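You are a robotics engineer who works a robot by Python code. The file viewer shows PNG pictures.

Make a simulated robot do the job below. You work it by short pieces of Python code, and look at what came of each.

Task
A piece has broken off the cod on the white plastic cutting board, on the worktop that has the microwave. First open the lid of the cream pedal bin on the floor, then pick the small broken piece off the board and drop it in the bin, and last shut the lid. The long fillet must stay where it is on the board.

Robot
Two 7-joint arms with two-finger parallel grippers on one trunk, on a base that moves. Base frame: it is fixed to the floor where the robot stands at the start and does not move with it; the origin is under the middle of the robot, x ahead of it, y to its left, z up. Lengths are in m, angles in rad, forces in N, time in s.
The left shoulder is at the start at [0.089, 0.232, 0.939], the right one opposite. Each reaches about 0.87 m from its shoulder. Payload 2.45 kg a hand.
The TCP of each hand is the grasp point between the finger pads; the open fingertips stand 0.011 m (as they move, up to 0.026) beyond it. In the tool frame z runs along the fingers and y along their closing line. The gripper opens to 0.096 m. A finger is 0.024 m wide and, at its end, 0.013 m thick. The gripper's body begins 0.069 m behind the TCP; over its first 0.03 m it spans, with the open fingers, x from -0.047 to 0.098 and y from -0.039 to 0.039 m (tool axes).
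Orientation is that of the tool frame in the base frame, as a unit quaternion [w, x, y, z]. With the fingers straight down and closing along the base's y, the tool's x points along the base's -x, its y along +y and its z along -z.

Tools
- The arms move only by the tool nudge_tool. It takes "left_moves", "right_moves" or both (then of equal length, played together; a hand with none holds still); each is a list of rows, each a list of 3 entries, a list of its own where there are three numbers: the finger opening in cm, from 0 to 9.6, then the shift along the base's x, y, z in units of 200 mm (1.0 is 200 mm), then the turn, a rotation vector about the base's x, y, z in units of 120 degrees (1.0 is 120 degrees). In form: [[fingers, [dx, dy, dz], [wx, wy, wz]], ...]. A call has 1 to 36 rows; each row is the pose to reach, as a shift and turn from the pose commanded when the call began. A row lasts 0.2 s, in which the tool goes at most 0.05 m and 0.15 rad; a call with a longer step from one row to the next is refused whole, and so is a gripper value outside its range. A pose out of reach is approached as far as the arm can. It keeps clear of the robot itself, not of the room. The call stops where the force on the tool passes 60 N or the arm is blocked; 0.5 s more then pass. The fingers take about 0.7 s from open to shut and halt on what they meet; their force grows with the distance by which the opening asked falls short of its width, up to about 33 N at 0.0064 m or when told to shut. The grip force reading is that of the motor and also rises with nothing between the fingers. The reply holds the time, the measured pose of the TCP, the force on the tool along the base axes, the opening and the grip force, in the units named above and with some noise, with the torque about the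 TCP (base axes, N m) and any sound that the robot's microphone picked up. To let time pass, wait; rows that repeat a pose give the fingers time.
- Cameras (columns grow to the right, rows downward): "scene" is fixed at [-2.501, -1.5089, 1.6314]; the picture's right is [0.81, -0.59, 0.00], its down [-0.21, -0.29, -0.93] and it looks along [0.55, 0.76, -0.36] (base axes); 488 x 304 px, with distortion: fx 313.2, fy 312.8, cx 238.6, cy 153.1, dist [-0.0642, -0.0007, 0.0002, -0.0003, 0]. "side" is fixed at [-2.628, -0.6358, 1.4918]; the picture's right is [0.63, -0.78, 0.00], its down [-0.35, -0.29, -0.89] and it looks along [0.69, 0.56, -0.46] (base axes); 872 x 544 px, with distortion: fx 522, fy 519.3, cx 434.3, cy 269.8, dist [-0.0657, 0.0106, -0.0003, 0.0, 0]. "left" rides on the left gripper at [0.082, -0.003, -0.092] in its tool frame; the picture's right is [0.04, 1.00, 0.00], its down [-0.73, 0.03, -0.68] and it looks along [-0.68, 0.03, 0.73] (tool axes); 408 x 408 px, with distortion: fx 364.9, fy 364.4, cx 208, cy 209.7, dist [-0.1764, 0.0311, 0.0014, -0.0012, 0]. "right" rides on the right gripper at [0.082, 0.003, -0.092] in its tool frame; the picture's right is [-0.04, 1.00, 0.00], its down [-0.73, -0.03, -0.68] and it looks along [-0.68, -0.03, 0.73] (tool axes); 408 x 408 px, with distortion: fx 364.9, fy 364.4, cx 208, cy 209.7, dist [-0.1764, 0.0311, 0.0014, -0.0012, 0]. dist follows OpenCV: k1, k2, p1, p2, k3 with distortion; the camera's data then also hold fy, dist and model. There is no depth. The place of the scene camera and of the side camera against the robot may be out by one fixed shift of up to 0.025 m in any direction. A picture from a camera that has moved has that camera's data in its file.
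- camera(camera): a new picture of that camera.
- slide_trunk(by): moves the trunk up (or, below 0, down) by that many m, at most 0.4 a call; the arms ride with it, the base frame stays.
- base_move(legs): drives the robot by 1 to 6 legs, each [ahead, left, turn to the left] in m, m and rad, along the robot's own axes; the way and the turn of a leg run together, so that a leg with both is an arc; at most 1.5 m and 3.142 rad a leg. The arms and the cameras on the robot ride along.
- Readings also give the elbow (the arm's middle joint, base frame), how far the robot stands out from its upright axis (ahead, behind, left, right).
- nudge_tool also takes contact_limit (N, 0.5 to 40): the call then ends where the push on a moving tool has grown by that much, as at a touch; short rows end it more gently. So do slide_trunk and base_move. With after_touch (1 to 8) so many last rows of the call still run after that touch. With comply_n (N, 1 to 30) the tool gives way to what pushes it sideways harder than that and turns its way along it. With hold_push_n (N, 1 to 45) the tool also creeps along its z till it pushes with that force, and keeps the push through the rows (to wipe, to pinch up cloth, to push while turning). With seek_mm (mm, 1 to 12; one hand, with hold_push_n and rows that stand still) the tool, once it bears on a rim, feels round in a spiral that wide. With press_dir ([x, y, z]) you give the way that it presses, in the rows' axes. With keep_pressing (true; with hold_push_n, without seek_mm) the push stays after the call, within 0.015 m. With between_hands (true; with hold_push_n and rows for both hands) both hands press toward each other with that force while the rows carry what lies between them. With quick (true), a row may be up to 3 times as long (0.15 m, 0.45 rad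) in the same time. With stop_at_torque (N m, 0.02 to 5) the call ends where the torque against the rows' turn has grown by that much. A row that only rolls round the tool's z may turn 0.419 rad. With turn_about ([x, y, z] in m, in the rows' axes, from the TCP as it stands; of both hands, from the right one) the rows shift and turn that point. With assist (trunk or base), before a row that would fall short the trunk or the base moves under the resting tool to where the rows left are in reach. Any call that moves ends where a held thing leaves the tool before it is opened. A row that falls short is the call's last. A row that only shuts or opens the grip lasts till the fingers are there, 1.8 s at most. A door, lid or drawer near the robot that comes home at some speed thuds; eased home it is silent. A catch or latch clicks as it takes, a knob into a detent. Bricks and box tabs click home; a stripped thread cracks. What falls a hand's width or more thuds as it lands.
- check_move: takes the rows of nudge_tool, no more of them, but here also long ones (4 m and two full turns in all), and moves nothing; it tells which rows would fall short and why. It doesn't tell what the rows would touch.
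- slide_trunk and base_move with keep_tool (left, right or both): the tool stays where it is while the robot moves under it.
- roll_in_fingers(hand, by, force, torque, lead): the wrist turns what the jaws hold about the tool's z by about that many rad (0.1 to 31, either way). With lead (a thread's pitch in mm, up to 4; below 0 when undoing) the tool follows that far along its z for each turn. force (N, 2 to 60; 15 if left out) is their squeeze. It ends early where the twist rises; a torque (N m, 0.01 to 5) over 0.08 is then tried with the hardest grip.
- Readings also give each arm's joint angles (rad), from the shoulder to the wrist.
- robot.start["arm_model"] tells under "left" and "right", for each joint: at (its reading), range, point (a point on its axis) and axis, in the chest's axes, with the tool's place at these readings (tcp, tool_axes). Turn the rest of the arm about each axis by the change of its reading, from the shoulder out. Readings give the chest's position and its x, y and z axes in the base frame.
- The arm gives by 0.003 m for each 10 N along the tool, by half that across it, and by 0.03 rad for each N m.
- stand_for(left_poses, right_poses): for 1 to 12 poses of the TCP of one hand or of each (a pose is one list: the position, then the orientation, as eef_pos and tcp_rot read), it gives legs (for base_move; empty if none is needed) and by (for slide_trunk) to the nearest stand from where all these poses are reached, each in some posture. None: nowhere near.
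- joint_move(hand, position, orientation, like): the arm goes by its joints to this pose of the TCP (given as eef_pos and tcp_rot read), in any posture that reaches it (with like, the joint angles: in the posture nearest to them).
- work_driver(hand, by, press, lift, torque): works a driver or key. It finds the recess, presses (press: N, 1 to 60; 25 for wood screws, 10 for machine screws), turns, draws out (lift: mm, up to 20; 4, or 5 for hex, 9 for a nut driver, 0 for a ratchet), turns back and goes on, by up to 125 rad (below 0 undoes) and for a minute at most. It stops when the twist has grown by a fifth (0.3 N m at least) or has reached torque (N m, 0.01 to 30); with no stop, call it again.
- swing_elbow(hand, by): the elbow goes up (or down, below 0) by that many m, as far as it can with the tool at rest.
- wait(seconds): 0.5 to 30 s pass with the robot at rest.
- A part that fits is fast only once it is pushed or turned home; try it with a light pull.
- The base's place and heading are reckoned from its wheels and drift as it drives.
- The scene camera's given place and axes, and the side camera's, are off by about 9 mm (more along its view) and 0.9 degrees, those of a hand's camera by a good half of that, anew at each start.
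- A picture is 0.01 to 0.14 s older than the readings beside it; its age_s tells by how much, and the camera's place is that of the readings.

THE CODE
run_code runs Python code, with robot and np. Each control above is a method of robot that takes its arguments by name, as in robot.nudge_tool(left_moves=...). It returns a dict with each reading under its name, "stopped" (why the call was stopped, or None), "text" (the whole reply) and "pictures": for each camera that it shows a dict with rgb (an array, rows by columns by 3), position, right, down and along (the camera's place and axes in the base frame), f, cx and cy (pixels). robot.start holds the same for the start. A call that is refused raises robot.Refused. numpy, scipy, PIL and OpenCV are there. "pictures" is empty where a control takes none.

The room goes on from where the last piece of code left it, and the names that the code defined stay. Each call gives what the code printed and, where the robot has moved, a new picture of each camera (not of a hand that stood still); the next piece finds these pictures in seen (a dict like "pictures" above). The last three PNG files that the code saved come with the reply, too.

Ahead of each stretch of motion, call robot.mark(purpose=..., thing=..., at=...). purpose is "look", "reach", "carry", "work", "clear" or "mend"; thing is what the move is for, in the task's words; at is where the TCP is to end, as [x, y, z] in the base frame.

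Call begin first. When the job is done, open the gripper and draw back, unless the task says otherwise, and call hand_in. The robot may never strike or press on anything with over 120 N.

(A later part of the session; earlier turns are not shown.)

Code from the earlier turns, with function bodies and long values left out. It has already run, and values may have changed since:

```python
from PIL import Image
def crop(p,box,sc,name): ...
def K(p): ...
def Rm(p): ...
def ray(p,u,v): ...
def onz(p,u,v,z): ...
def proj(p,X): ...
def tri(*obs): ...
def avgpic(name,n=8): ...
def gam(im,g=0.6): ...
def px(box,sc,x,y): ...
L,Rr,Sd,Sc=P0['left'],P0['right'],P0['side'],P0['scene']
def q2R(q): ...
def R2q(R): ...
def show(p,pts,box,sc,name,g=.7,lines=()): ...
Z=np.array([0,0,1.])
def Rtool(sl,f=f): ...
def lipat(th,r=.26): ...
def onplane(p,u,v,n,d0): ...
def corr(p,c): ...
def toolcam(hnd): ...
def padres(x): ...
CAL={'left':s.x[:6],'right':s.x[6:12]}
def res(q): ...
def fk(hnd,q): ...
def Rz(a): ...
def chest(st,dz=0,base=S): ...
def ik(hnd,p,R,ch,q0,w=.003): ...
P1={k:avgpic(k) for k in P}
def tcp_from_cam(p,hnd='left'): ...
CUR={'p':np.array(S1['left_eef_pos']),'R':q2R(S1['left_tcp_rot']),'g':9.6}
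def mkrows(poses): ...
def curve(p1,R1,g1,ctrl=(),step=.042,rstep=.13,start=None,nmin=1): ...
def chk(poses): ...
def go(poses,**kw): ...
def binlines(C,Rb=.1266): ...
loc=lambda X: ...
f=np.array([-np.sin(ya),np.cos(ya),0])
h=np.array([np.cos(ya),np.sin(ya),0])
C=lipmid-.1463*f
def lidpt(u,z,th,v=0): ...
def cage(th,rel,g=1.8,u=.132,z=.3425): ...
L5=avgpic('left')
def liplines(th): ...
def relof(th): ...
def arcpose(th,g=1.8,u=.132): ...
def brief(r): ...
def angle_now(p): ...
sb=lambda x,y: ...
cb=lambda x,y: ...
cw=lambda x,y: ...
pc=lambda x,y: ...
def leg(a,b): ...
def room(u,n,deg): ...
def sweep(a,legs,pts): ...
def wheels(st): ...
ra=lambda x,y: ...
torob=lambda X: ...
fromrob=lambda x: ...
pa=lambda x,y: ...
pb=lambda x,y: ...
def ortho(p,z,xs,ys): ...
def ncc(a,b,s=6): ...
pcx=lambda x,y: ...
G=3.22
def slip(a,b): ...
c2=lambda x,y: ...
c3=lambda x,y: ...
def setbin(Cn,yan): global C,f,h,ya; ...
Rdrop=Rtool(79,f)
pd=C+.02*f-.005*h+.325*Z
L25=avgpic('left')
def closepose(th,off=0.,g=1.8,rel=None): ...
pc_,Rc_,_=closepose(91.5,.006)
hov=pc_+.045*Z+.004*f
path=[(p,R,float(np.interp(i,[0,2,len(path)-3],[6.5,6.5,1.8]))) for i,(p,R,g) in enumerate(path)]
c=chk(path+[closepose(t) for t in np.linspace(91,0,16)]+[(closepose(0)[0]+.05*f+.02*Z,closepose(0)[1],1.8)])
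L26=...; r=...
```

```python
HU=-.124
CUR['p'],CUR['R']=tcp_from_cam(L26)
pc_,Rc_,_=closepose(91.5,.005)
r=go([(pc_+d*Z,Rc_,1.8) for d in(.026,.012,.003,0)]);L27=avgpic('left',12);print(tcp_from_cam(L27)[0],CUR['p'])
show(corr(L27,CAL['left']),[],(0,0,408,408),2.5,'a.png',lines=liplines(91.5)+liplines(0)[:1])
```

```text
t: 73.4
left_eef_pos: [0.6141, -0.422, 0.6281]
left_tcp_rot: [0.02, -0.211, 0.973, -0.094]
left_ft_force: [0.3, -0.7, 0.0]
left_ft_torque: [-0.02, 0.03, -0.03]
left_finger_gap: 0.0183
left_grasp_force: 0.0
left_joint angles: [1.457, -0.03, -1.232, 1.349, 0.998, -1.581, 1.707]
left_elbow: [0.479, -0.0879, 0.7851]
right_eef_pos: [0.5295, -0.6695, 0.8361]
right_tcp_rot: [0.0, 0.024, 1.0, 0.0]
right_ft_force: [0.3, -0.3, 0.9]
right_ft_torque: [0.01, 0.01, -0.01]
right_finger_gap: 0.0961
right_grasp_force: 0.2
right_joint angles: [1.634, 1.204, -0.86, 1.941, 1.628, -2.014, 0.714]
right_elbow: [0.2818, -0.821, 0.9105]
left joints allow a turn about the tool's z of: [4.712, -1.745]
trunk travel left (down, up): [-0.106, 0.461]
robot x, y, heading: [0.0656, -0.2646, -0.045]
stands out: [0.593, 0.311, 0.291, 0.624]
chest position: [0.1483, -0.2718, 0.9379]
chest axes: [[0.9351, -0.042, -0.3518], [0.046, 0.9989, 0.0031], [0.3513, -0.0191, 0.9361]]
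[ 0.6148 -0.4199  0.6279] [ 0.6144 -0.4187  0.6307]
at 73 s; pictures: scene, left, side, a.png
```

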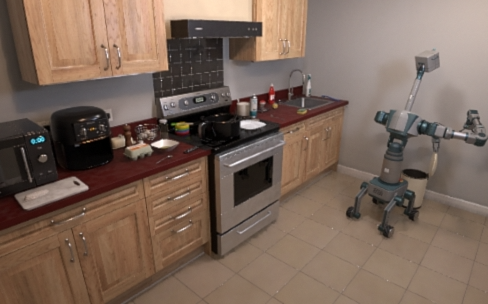

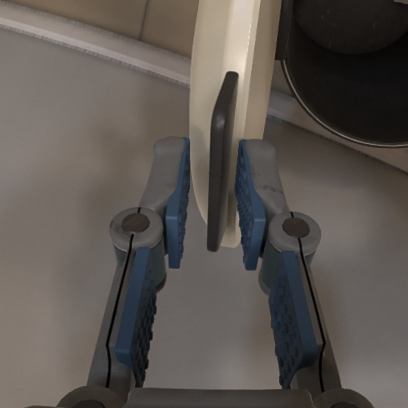

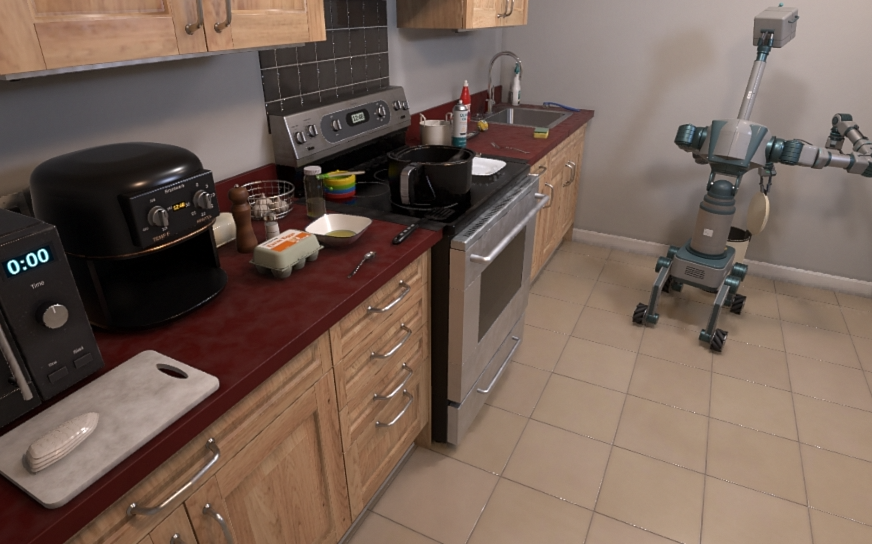

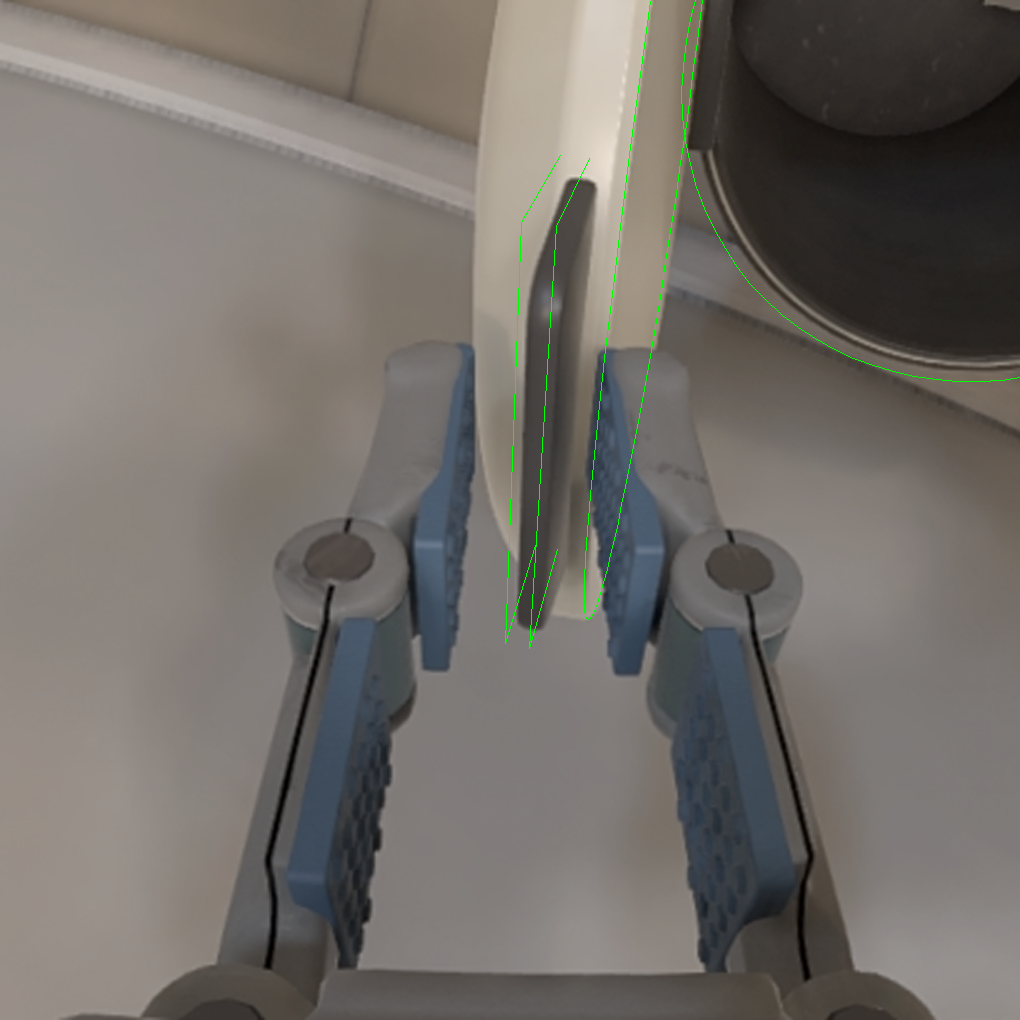

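```python
CUR['p']=CUR['p']+.6*(tcp_from_cam(L27)[0]-CUR['p'])
robot.mark(purpose='work',thing='lid of the cream pedal bin',at=[float(x) for x in closepose(0)[0]])
path=[closepose(t) for t in(91,89,85.5,81,76,70,64,58,52,46,40,34,28,22,17,12.5,9,6.5,5)]
c=chk(path)
r=go(path);L28=avgpic('left',12);print(tcp_from_cam(L28)[0],CUR['p'])
show(corr(L28,CAL['left']),[],(0,0,408,408),2.5,'a.png',lines=liplines(5)[1:]+liplines(0)[:1])
```

```text
19 rows: every row is in reach
t: 77.6
left_eef_pos: [0.4925, -0.1564, 0.3756]
left_tcp_rot: [0.124, -0.172, 0.788, -0.578]
left_ft_force: [0.5, -0.1, -2.1]
left_ft_torque: [0.04, -0.03, -0.02]
left_finger_gap: 0.0183
left_grasp_force: 0.3
left_joint angles: [0.956, 0.77, -1.833, 1.374, 0.815, 0.63, 1.517]
left_elbow: [0.3265, 0.1793, 0.7053]
right_eef_pos: [0.5298, -0.6693, 0.8362]
right_tcp_rot: [0.0, 0.024, 1.0, 0.0]
right_ft_force: [0.4, -0.6, 0.3]
right_ft_torque: [0.0, 0.01, -0.01]
right_finger_gap: 0.0961
right_grasp_force: 0.1
right_joint angles: [1.632, 1.206, -0.86, 1.936, 1.627, -2.011, 0.705]
right_elbow: [0.2777, -0.8228, 0.9108]
left joints allow a turn about the tool's z of: [5.76, -1.571]
trunk travel left (down, up): [-0.106, 0.461]
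robot x, y, heading: [0.0656, -0.2646, -0.045]
stands out: [0.531, 0.31, 0.524, 0.622]
chest position: [0.1465, -0.2665, 0.9375]
chest axes: [[0.9352, -0.0428, -0.3515], [0.0461, 0.9989, 0.0008], [0.3511, -0.0169, 0.9362]]
[ 0.4938 -0.1562  0.375 ] [ 0.4942 -0.1544  0.3761]
at 78 s; pictures: scene, left, side, a.png
```

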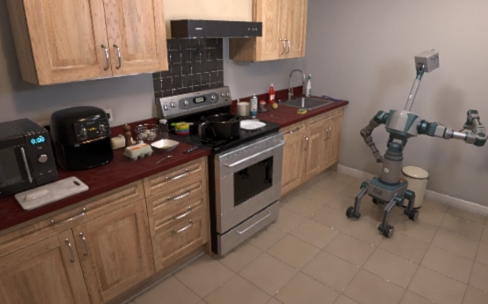

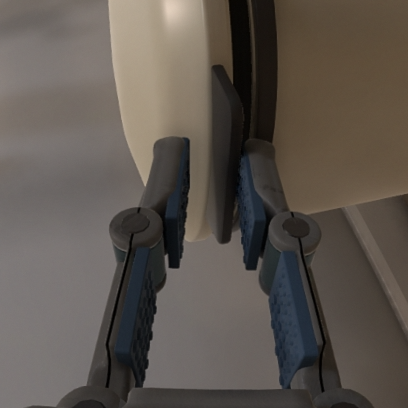

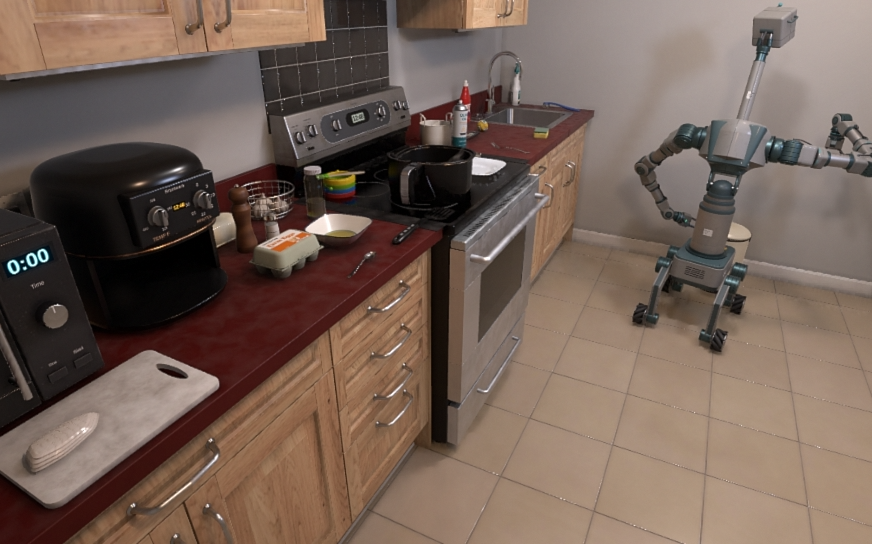

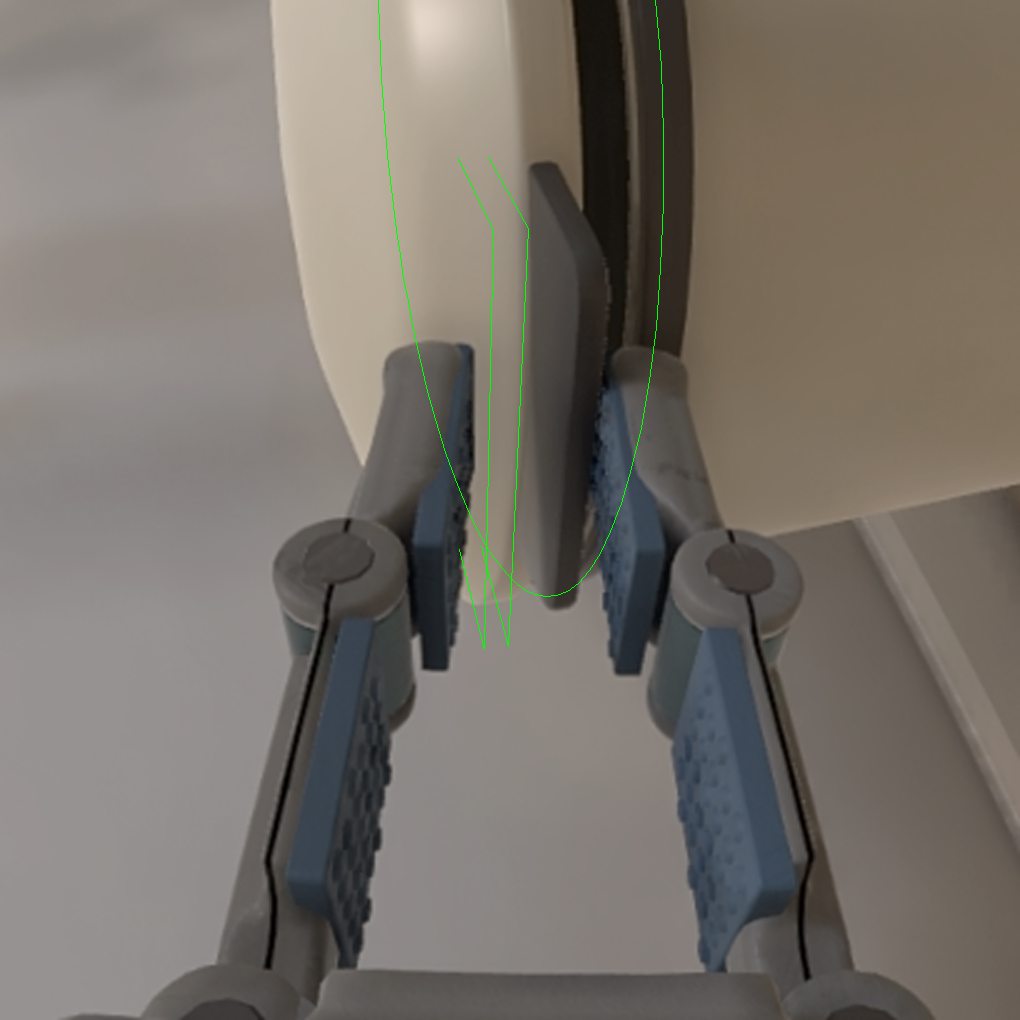

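```python
p0=CUR['p'].copy();pe_,Re_,_=closepose(0,.008)
r=go(curve(pe_,Re_,1.8,step=.004));L29=avgpic('left',12);print(tcp_from_cam(L29)[0],CUR['p'])
crop(gam(np.hstack([L5['rgb'][0:280,100:300],L29['rgb'][0:280,100:300]]),.6),(0,0,400,280),3.5,'a.png')
```

```text
t: 78.9
left_eef_pos: [0.4922, -0.1557, 0.359]
left_tcp_rot: [0.13, -0.165, 0.772, -0.601]
left_ft_force: [0.5, -0.3, 0.0]
left_ft_torque: [-0.02, -0.02, -0.01]
left_finger_gap: 0.0183
left_grasp_force: 0.0
left_joint angles: [0.929, 0.705, -1.845, 1.237, 0.782, 0.756, 1.562]
left_elbow: [0.3283, 0.1584, 0.693]
right_eef_pos: [0.5298, -0.6694, 0.8361]
right_tcp_rot: [0.0, 0.024, 1.0, 0.0]
right_ft_force: [-0.5, 0.5, 0.4]
right_ft_torque: [0.0, 0.0, -0.01]
right_finger_gap: 0.0961
right_grasp_force: 0.0
right_joint angles: [1.632, 1.206, -0.86, 1.936, 1.627, -2.011, 0.705]
right_elbow: [0.2777, -0.8228, 0.9108]
left joints allow a turn about the tool's z of: [5.585, -1.571]
trunk travel left (down, up): [-0.106, 0.461]
robot x, y, heading: [0.0656, -0.2646, -0.045]
stands out: [0.531, 0.31, 0.506, 0.622]
chest position: [0.1464, -0.2666, 0.9375]
chest axes: [[0.9352, -0.0428, -0.3515], [0.046, 0.9989, 0.0009], [0.3511, -0.017, 0.9362]]
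[ 0.4944 -0.1545  0.3592] [ 0.4935 -0.153   0.3601]
at 79 s; pictures: scene, left, side, a.png
```

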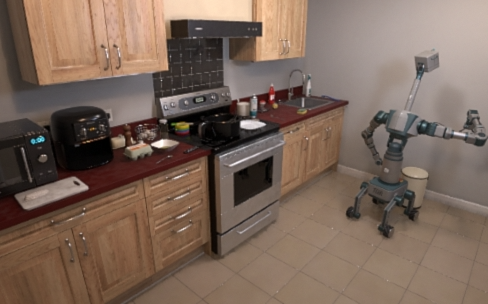

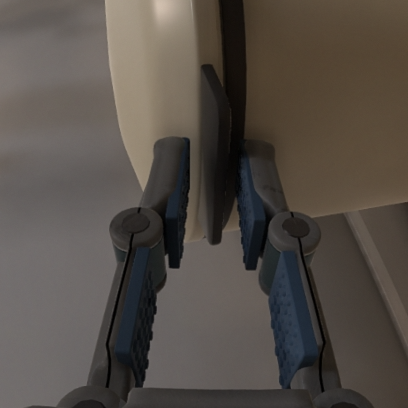

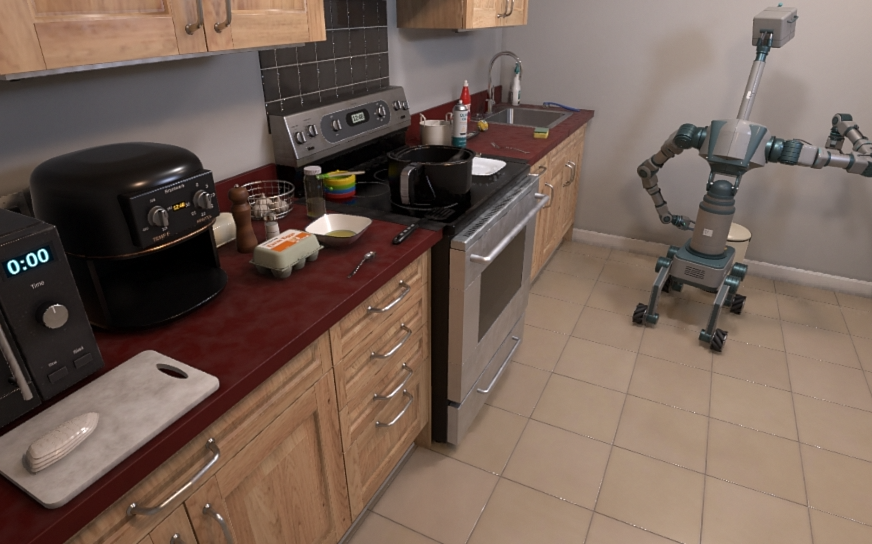

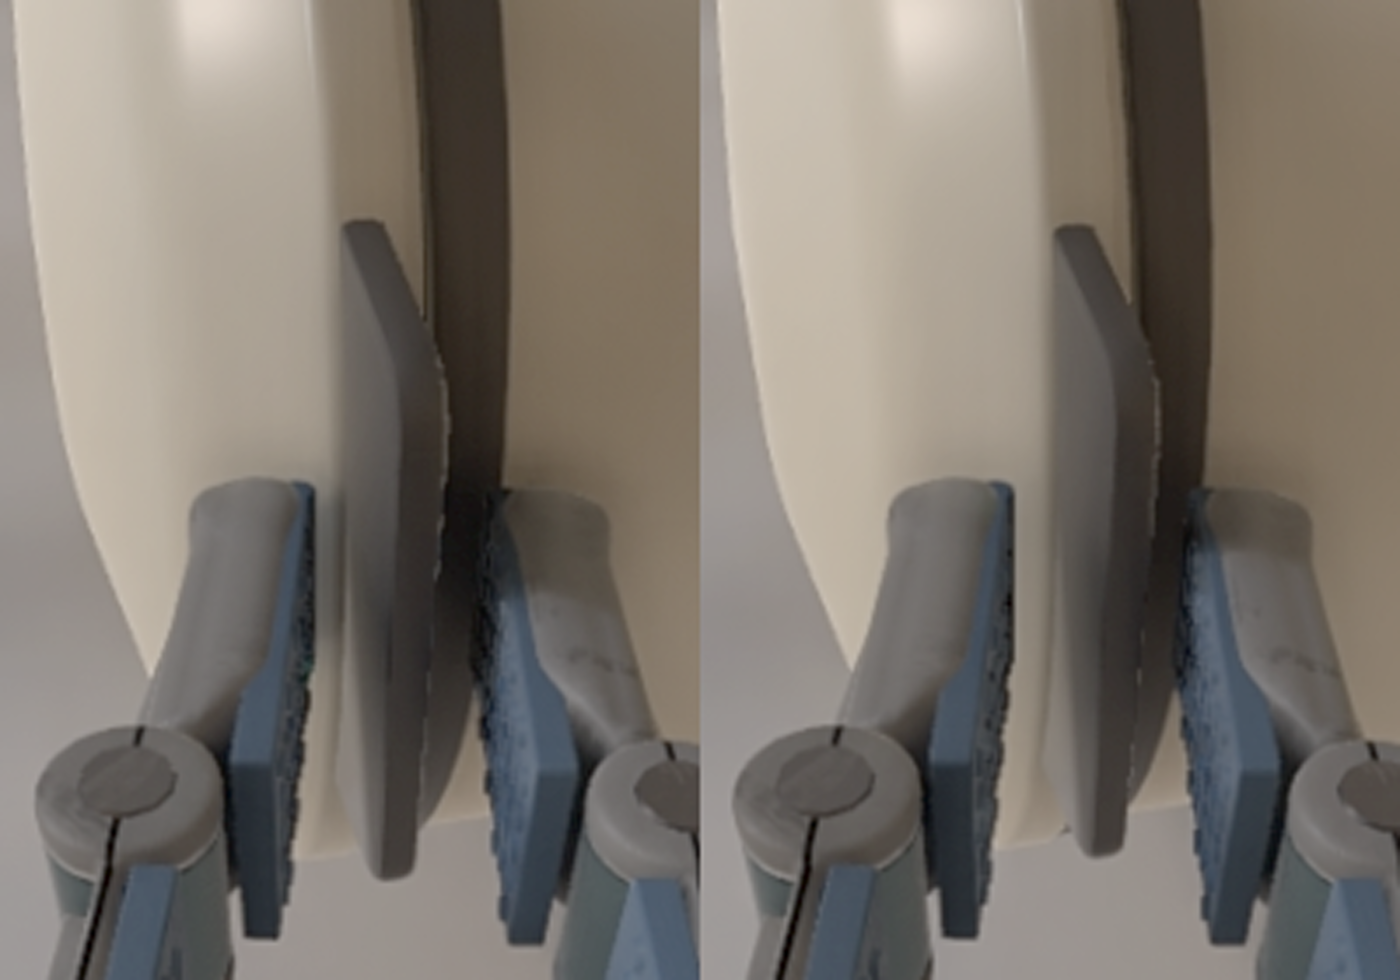

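```python
p0=CUR['p'].copy();R0=CUR['R']
first=[(p0+.012*f-.001*Z,R0,1.8),(p0+.035*f,R0,2.6)]
tgt=p0+.11*f-.02*h+.22*Z
path=first+curve(tgt,Rtool(48,f),9.6,ctrl=[p0+.11*f+.02*Z],start=first[-1],step=.036)
c=chk(path)
if 'every row' in c['text']:
    robot.mark(purpose='clear',thing='lid of the cream pedal bin',at=[float(x) for x in tgt])
    r=go(path);L30=avgpic('left');Sd30=avgpic('side');Sc30=avgpic('scene')
    crop(gam(np.hstack([P1['scene']['rgb'][150:225,385:440],Sc30['rgb'][150:225,385:440],Sc['rgb'][150:225,385:440]]),.8),(0,0,165,75),8,'a.png')
    d=np.abs(Sd30['rgb'].astype(int)-Sd['rgb']).max(2);Image.fromarray(np.clip(d*5,0,255).astype(np.uint8)).save('b.png')
```

```text
9 rows: every row is in reach
t: 81.3
left_eef_pos: [0.4286, -0.0625, 0.5796]
left_tcp_rot: [0.078, -0.198, 0.912, -0.351]
left_ft_force: [0.0, -0.2, 0.5]
left_ft_torque: [-0.02, 0.02, 0.03]
left_finger_gap: 0.0962
left_grasp_force: 0.1
left_joint angles: [1.143, 1.503, -1.593, 2.41, 0.918, -0.375, 1.524]
left_elbow: [0.2259, 0.3027, 0.8945]
right_eef_pos: [0.529, -0.6688, 0.8365]
right_tcp_rot: [0.0, 0.024, 1.0, 0.0]
right_ft_force: [0.6, -0.1, -0.4]
right_ft_torque: [0.0, -0.01, -0.01]
right_finger_gap: 0.0961
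right_grasp_force: 0.1
right_joint angles: [1.63, 1.204, -0.862, 1.934, 1.625, -2.009, 0.705]
right_elbow: [0.2793, -0.8176, 0.9088]
left joints allow a turn about the tool's z of: [4.538, -1.396]
trunk travel left (down, up): [-0.106, 0.461]
robot x, y, heading: [0.0655, -0.2646, -0.045]
stands out: [0.531, 0.31, 0.641, 0.622]
chest position: [0.147, -0.2673, 0.9377]
chest axes: [[0.9358, -0.043, -0.3499], [0.046, 0.9989, 0.0002], [0.3495, -0.0163, 0.9368]]
at 81 s; pictures: scene, left, side, a.png, b.png
```

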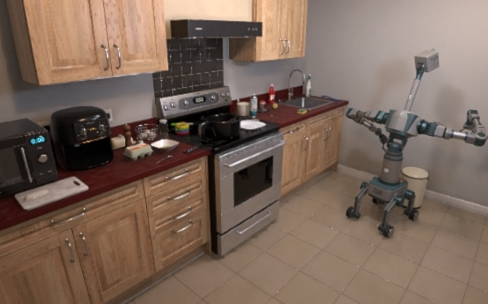

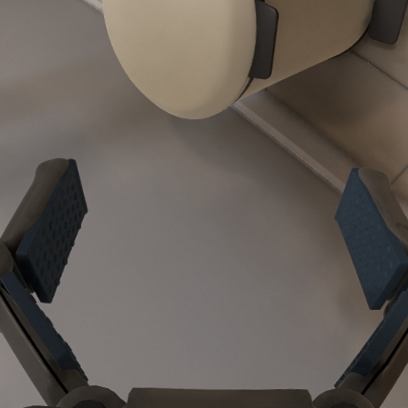

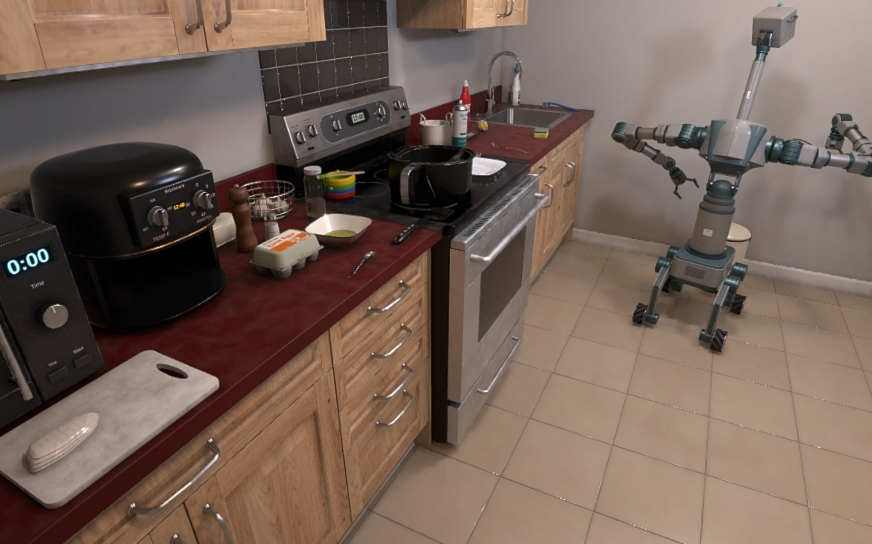

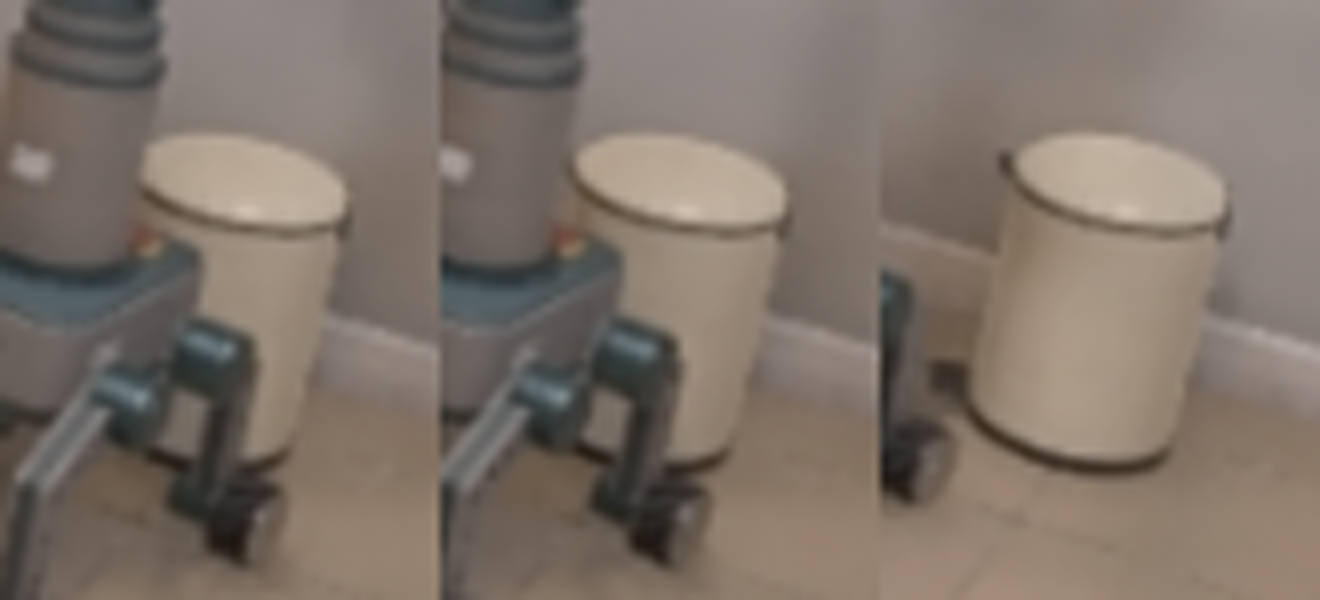

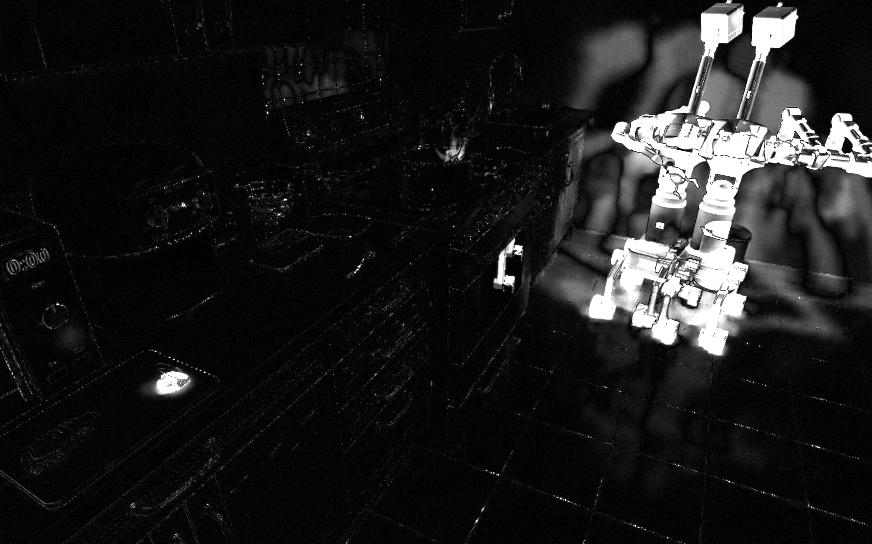

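Request:
hand_in()

```text
Handed in.
```

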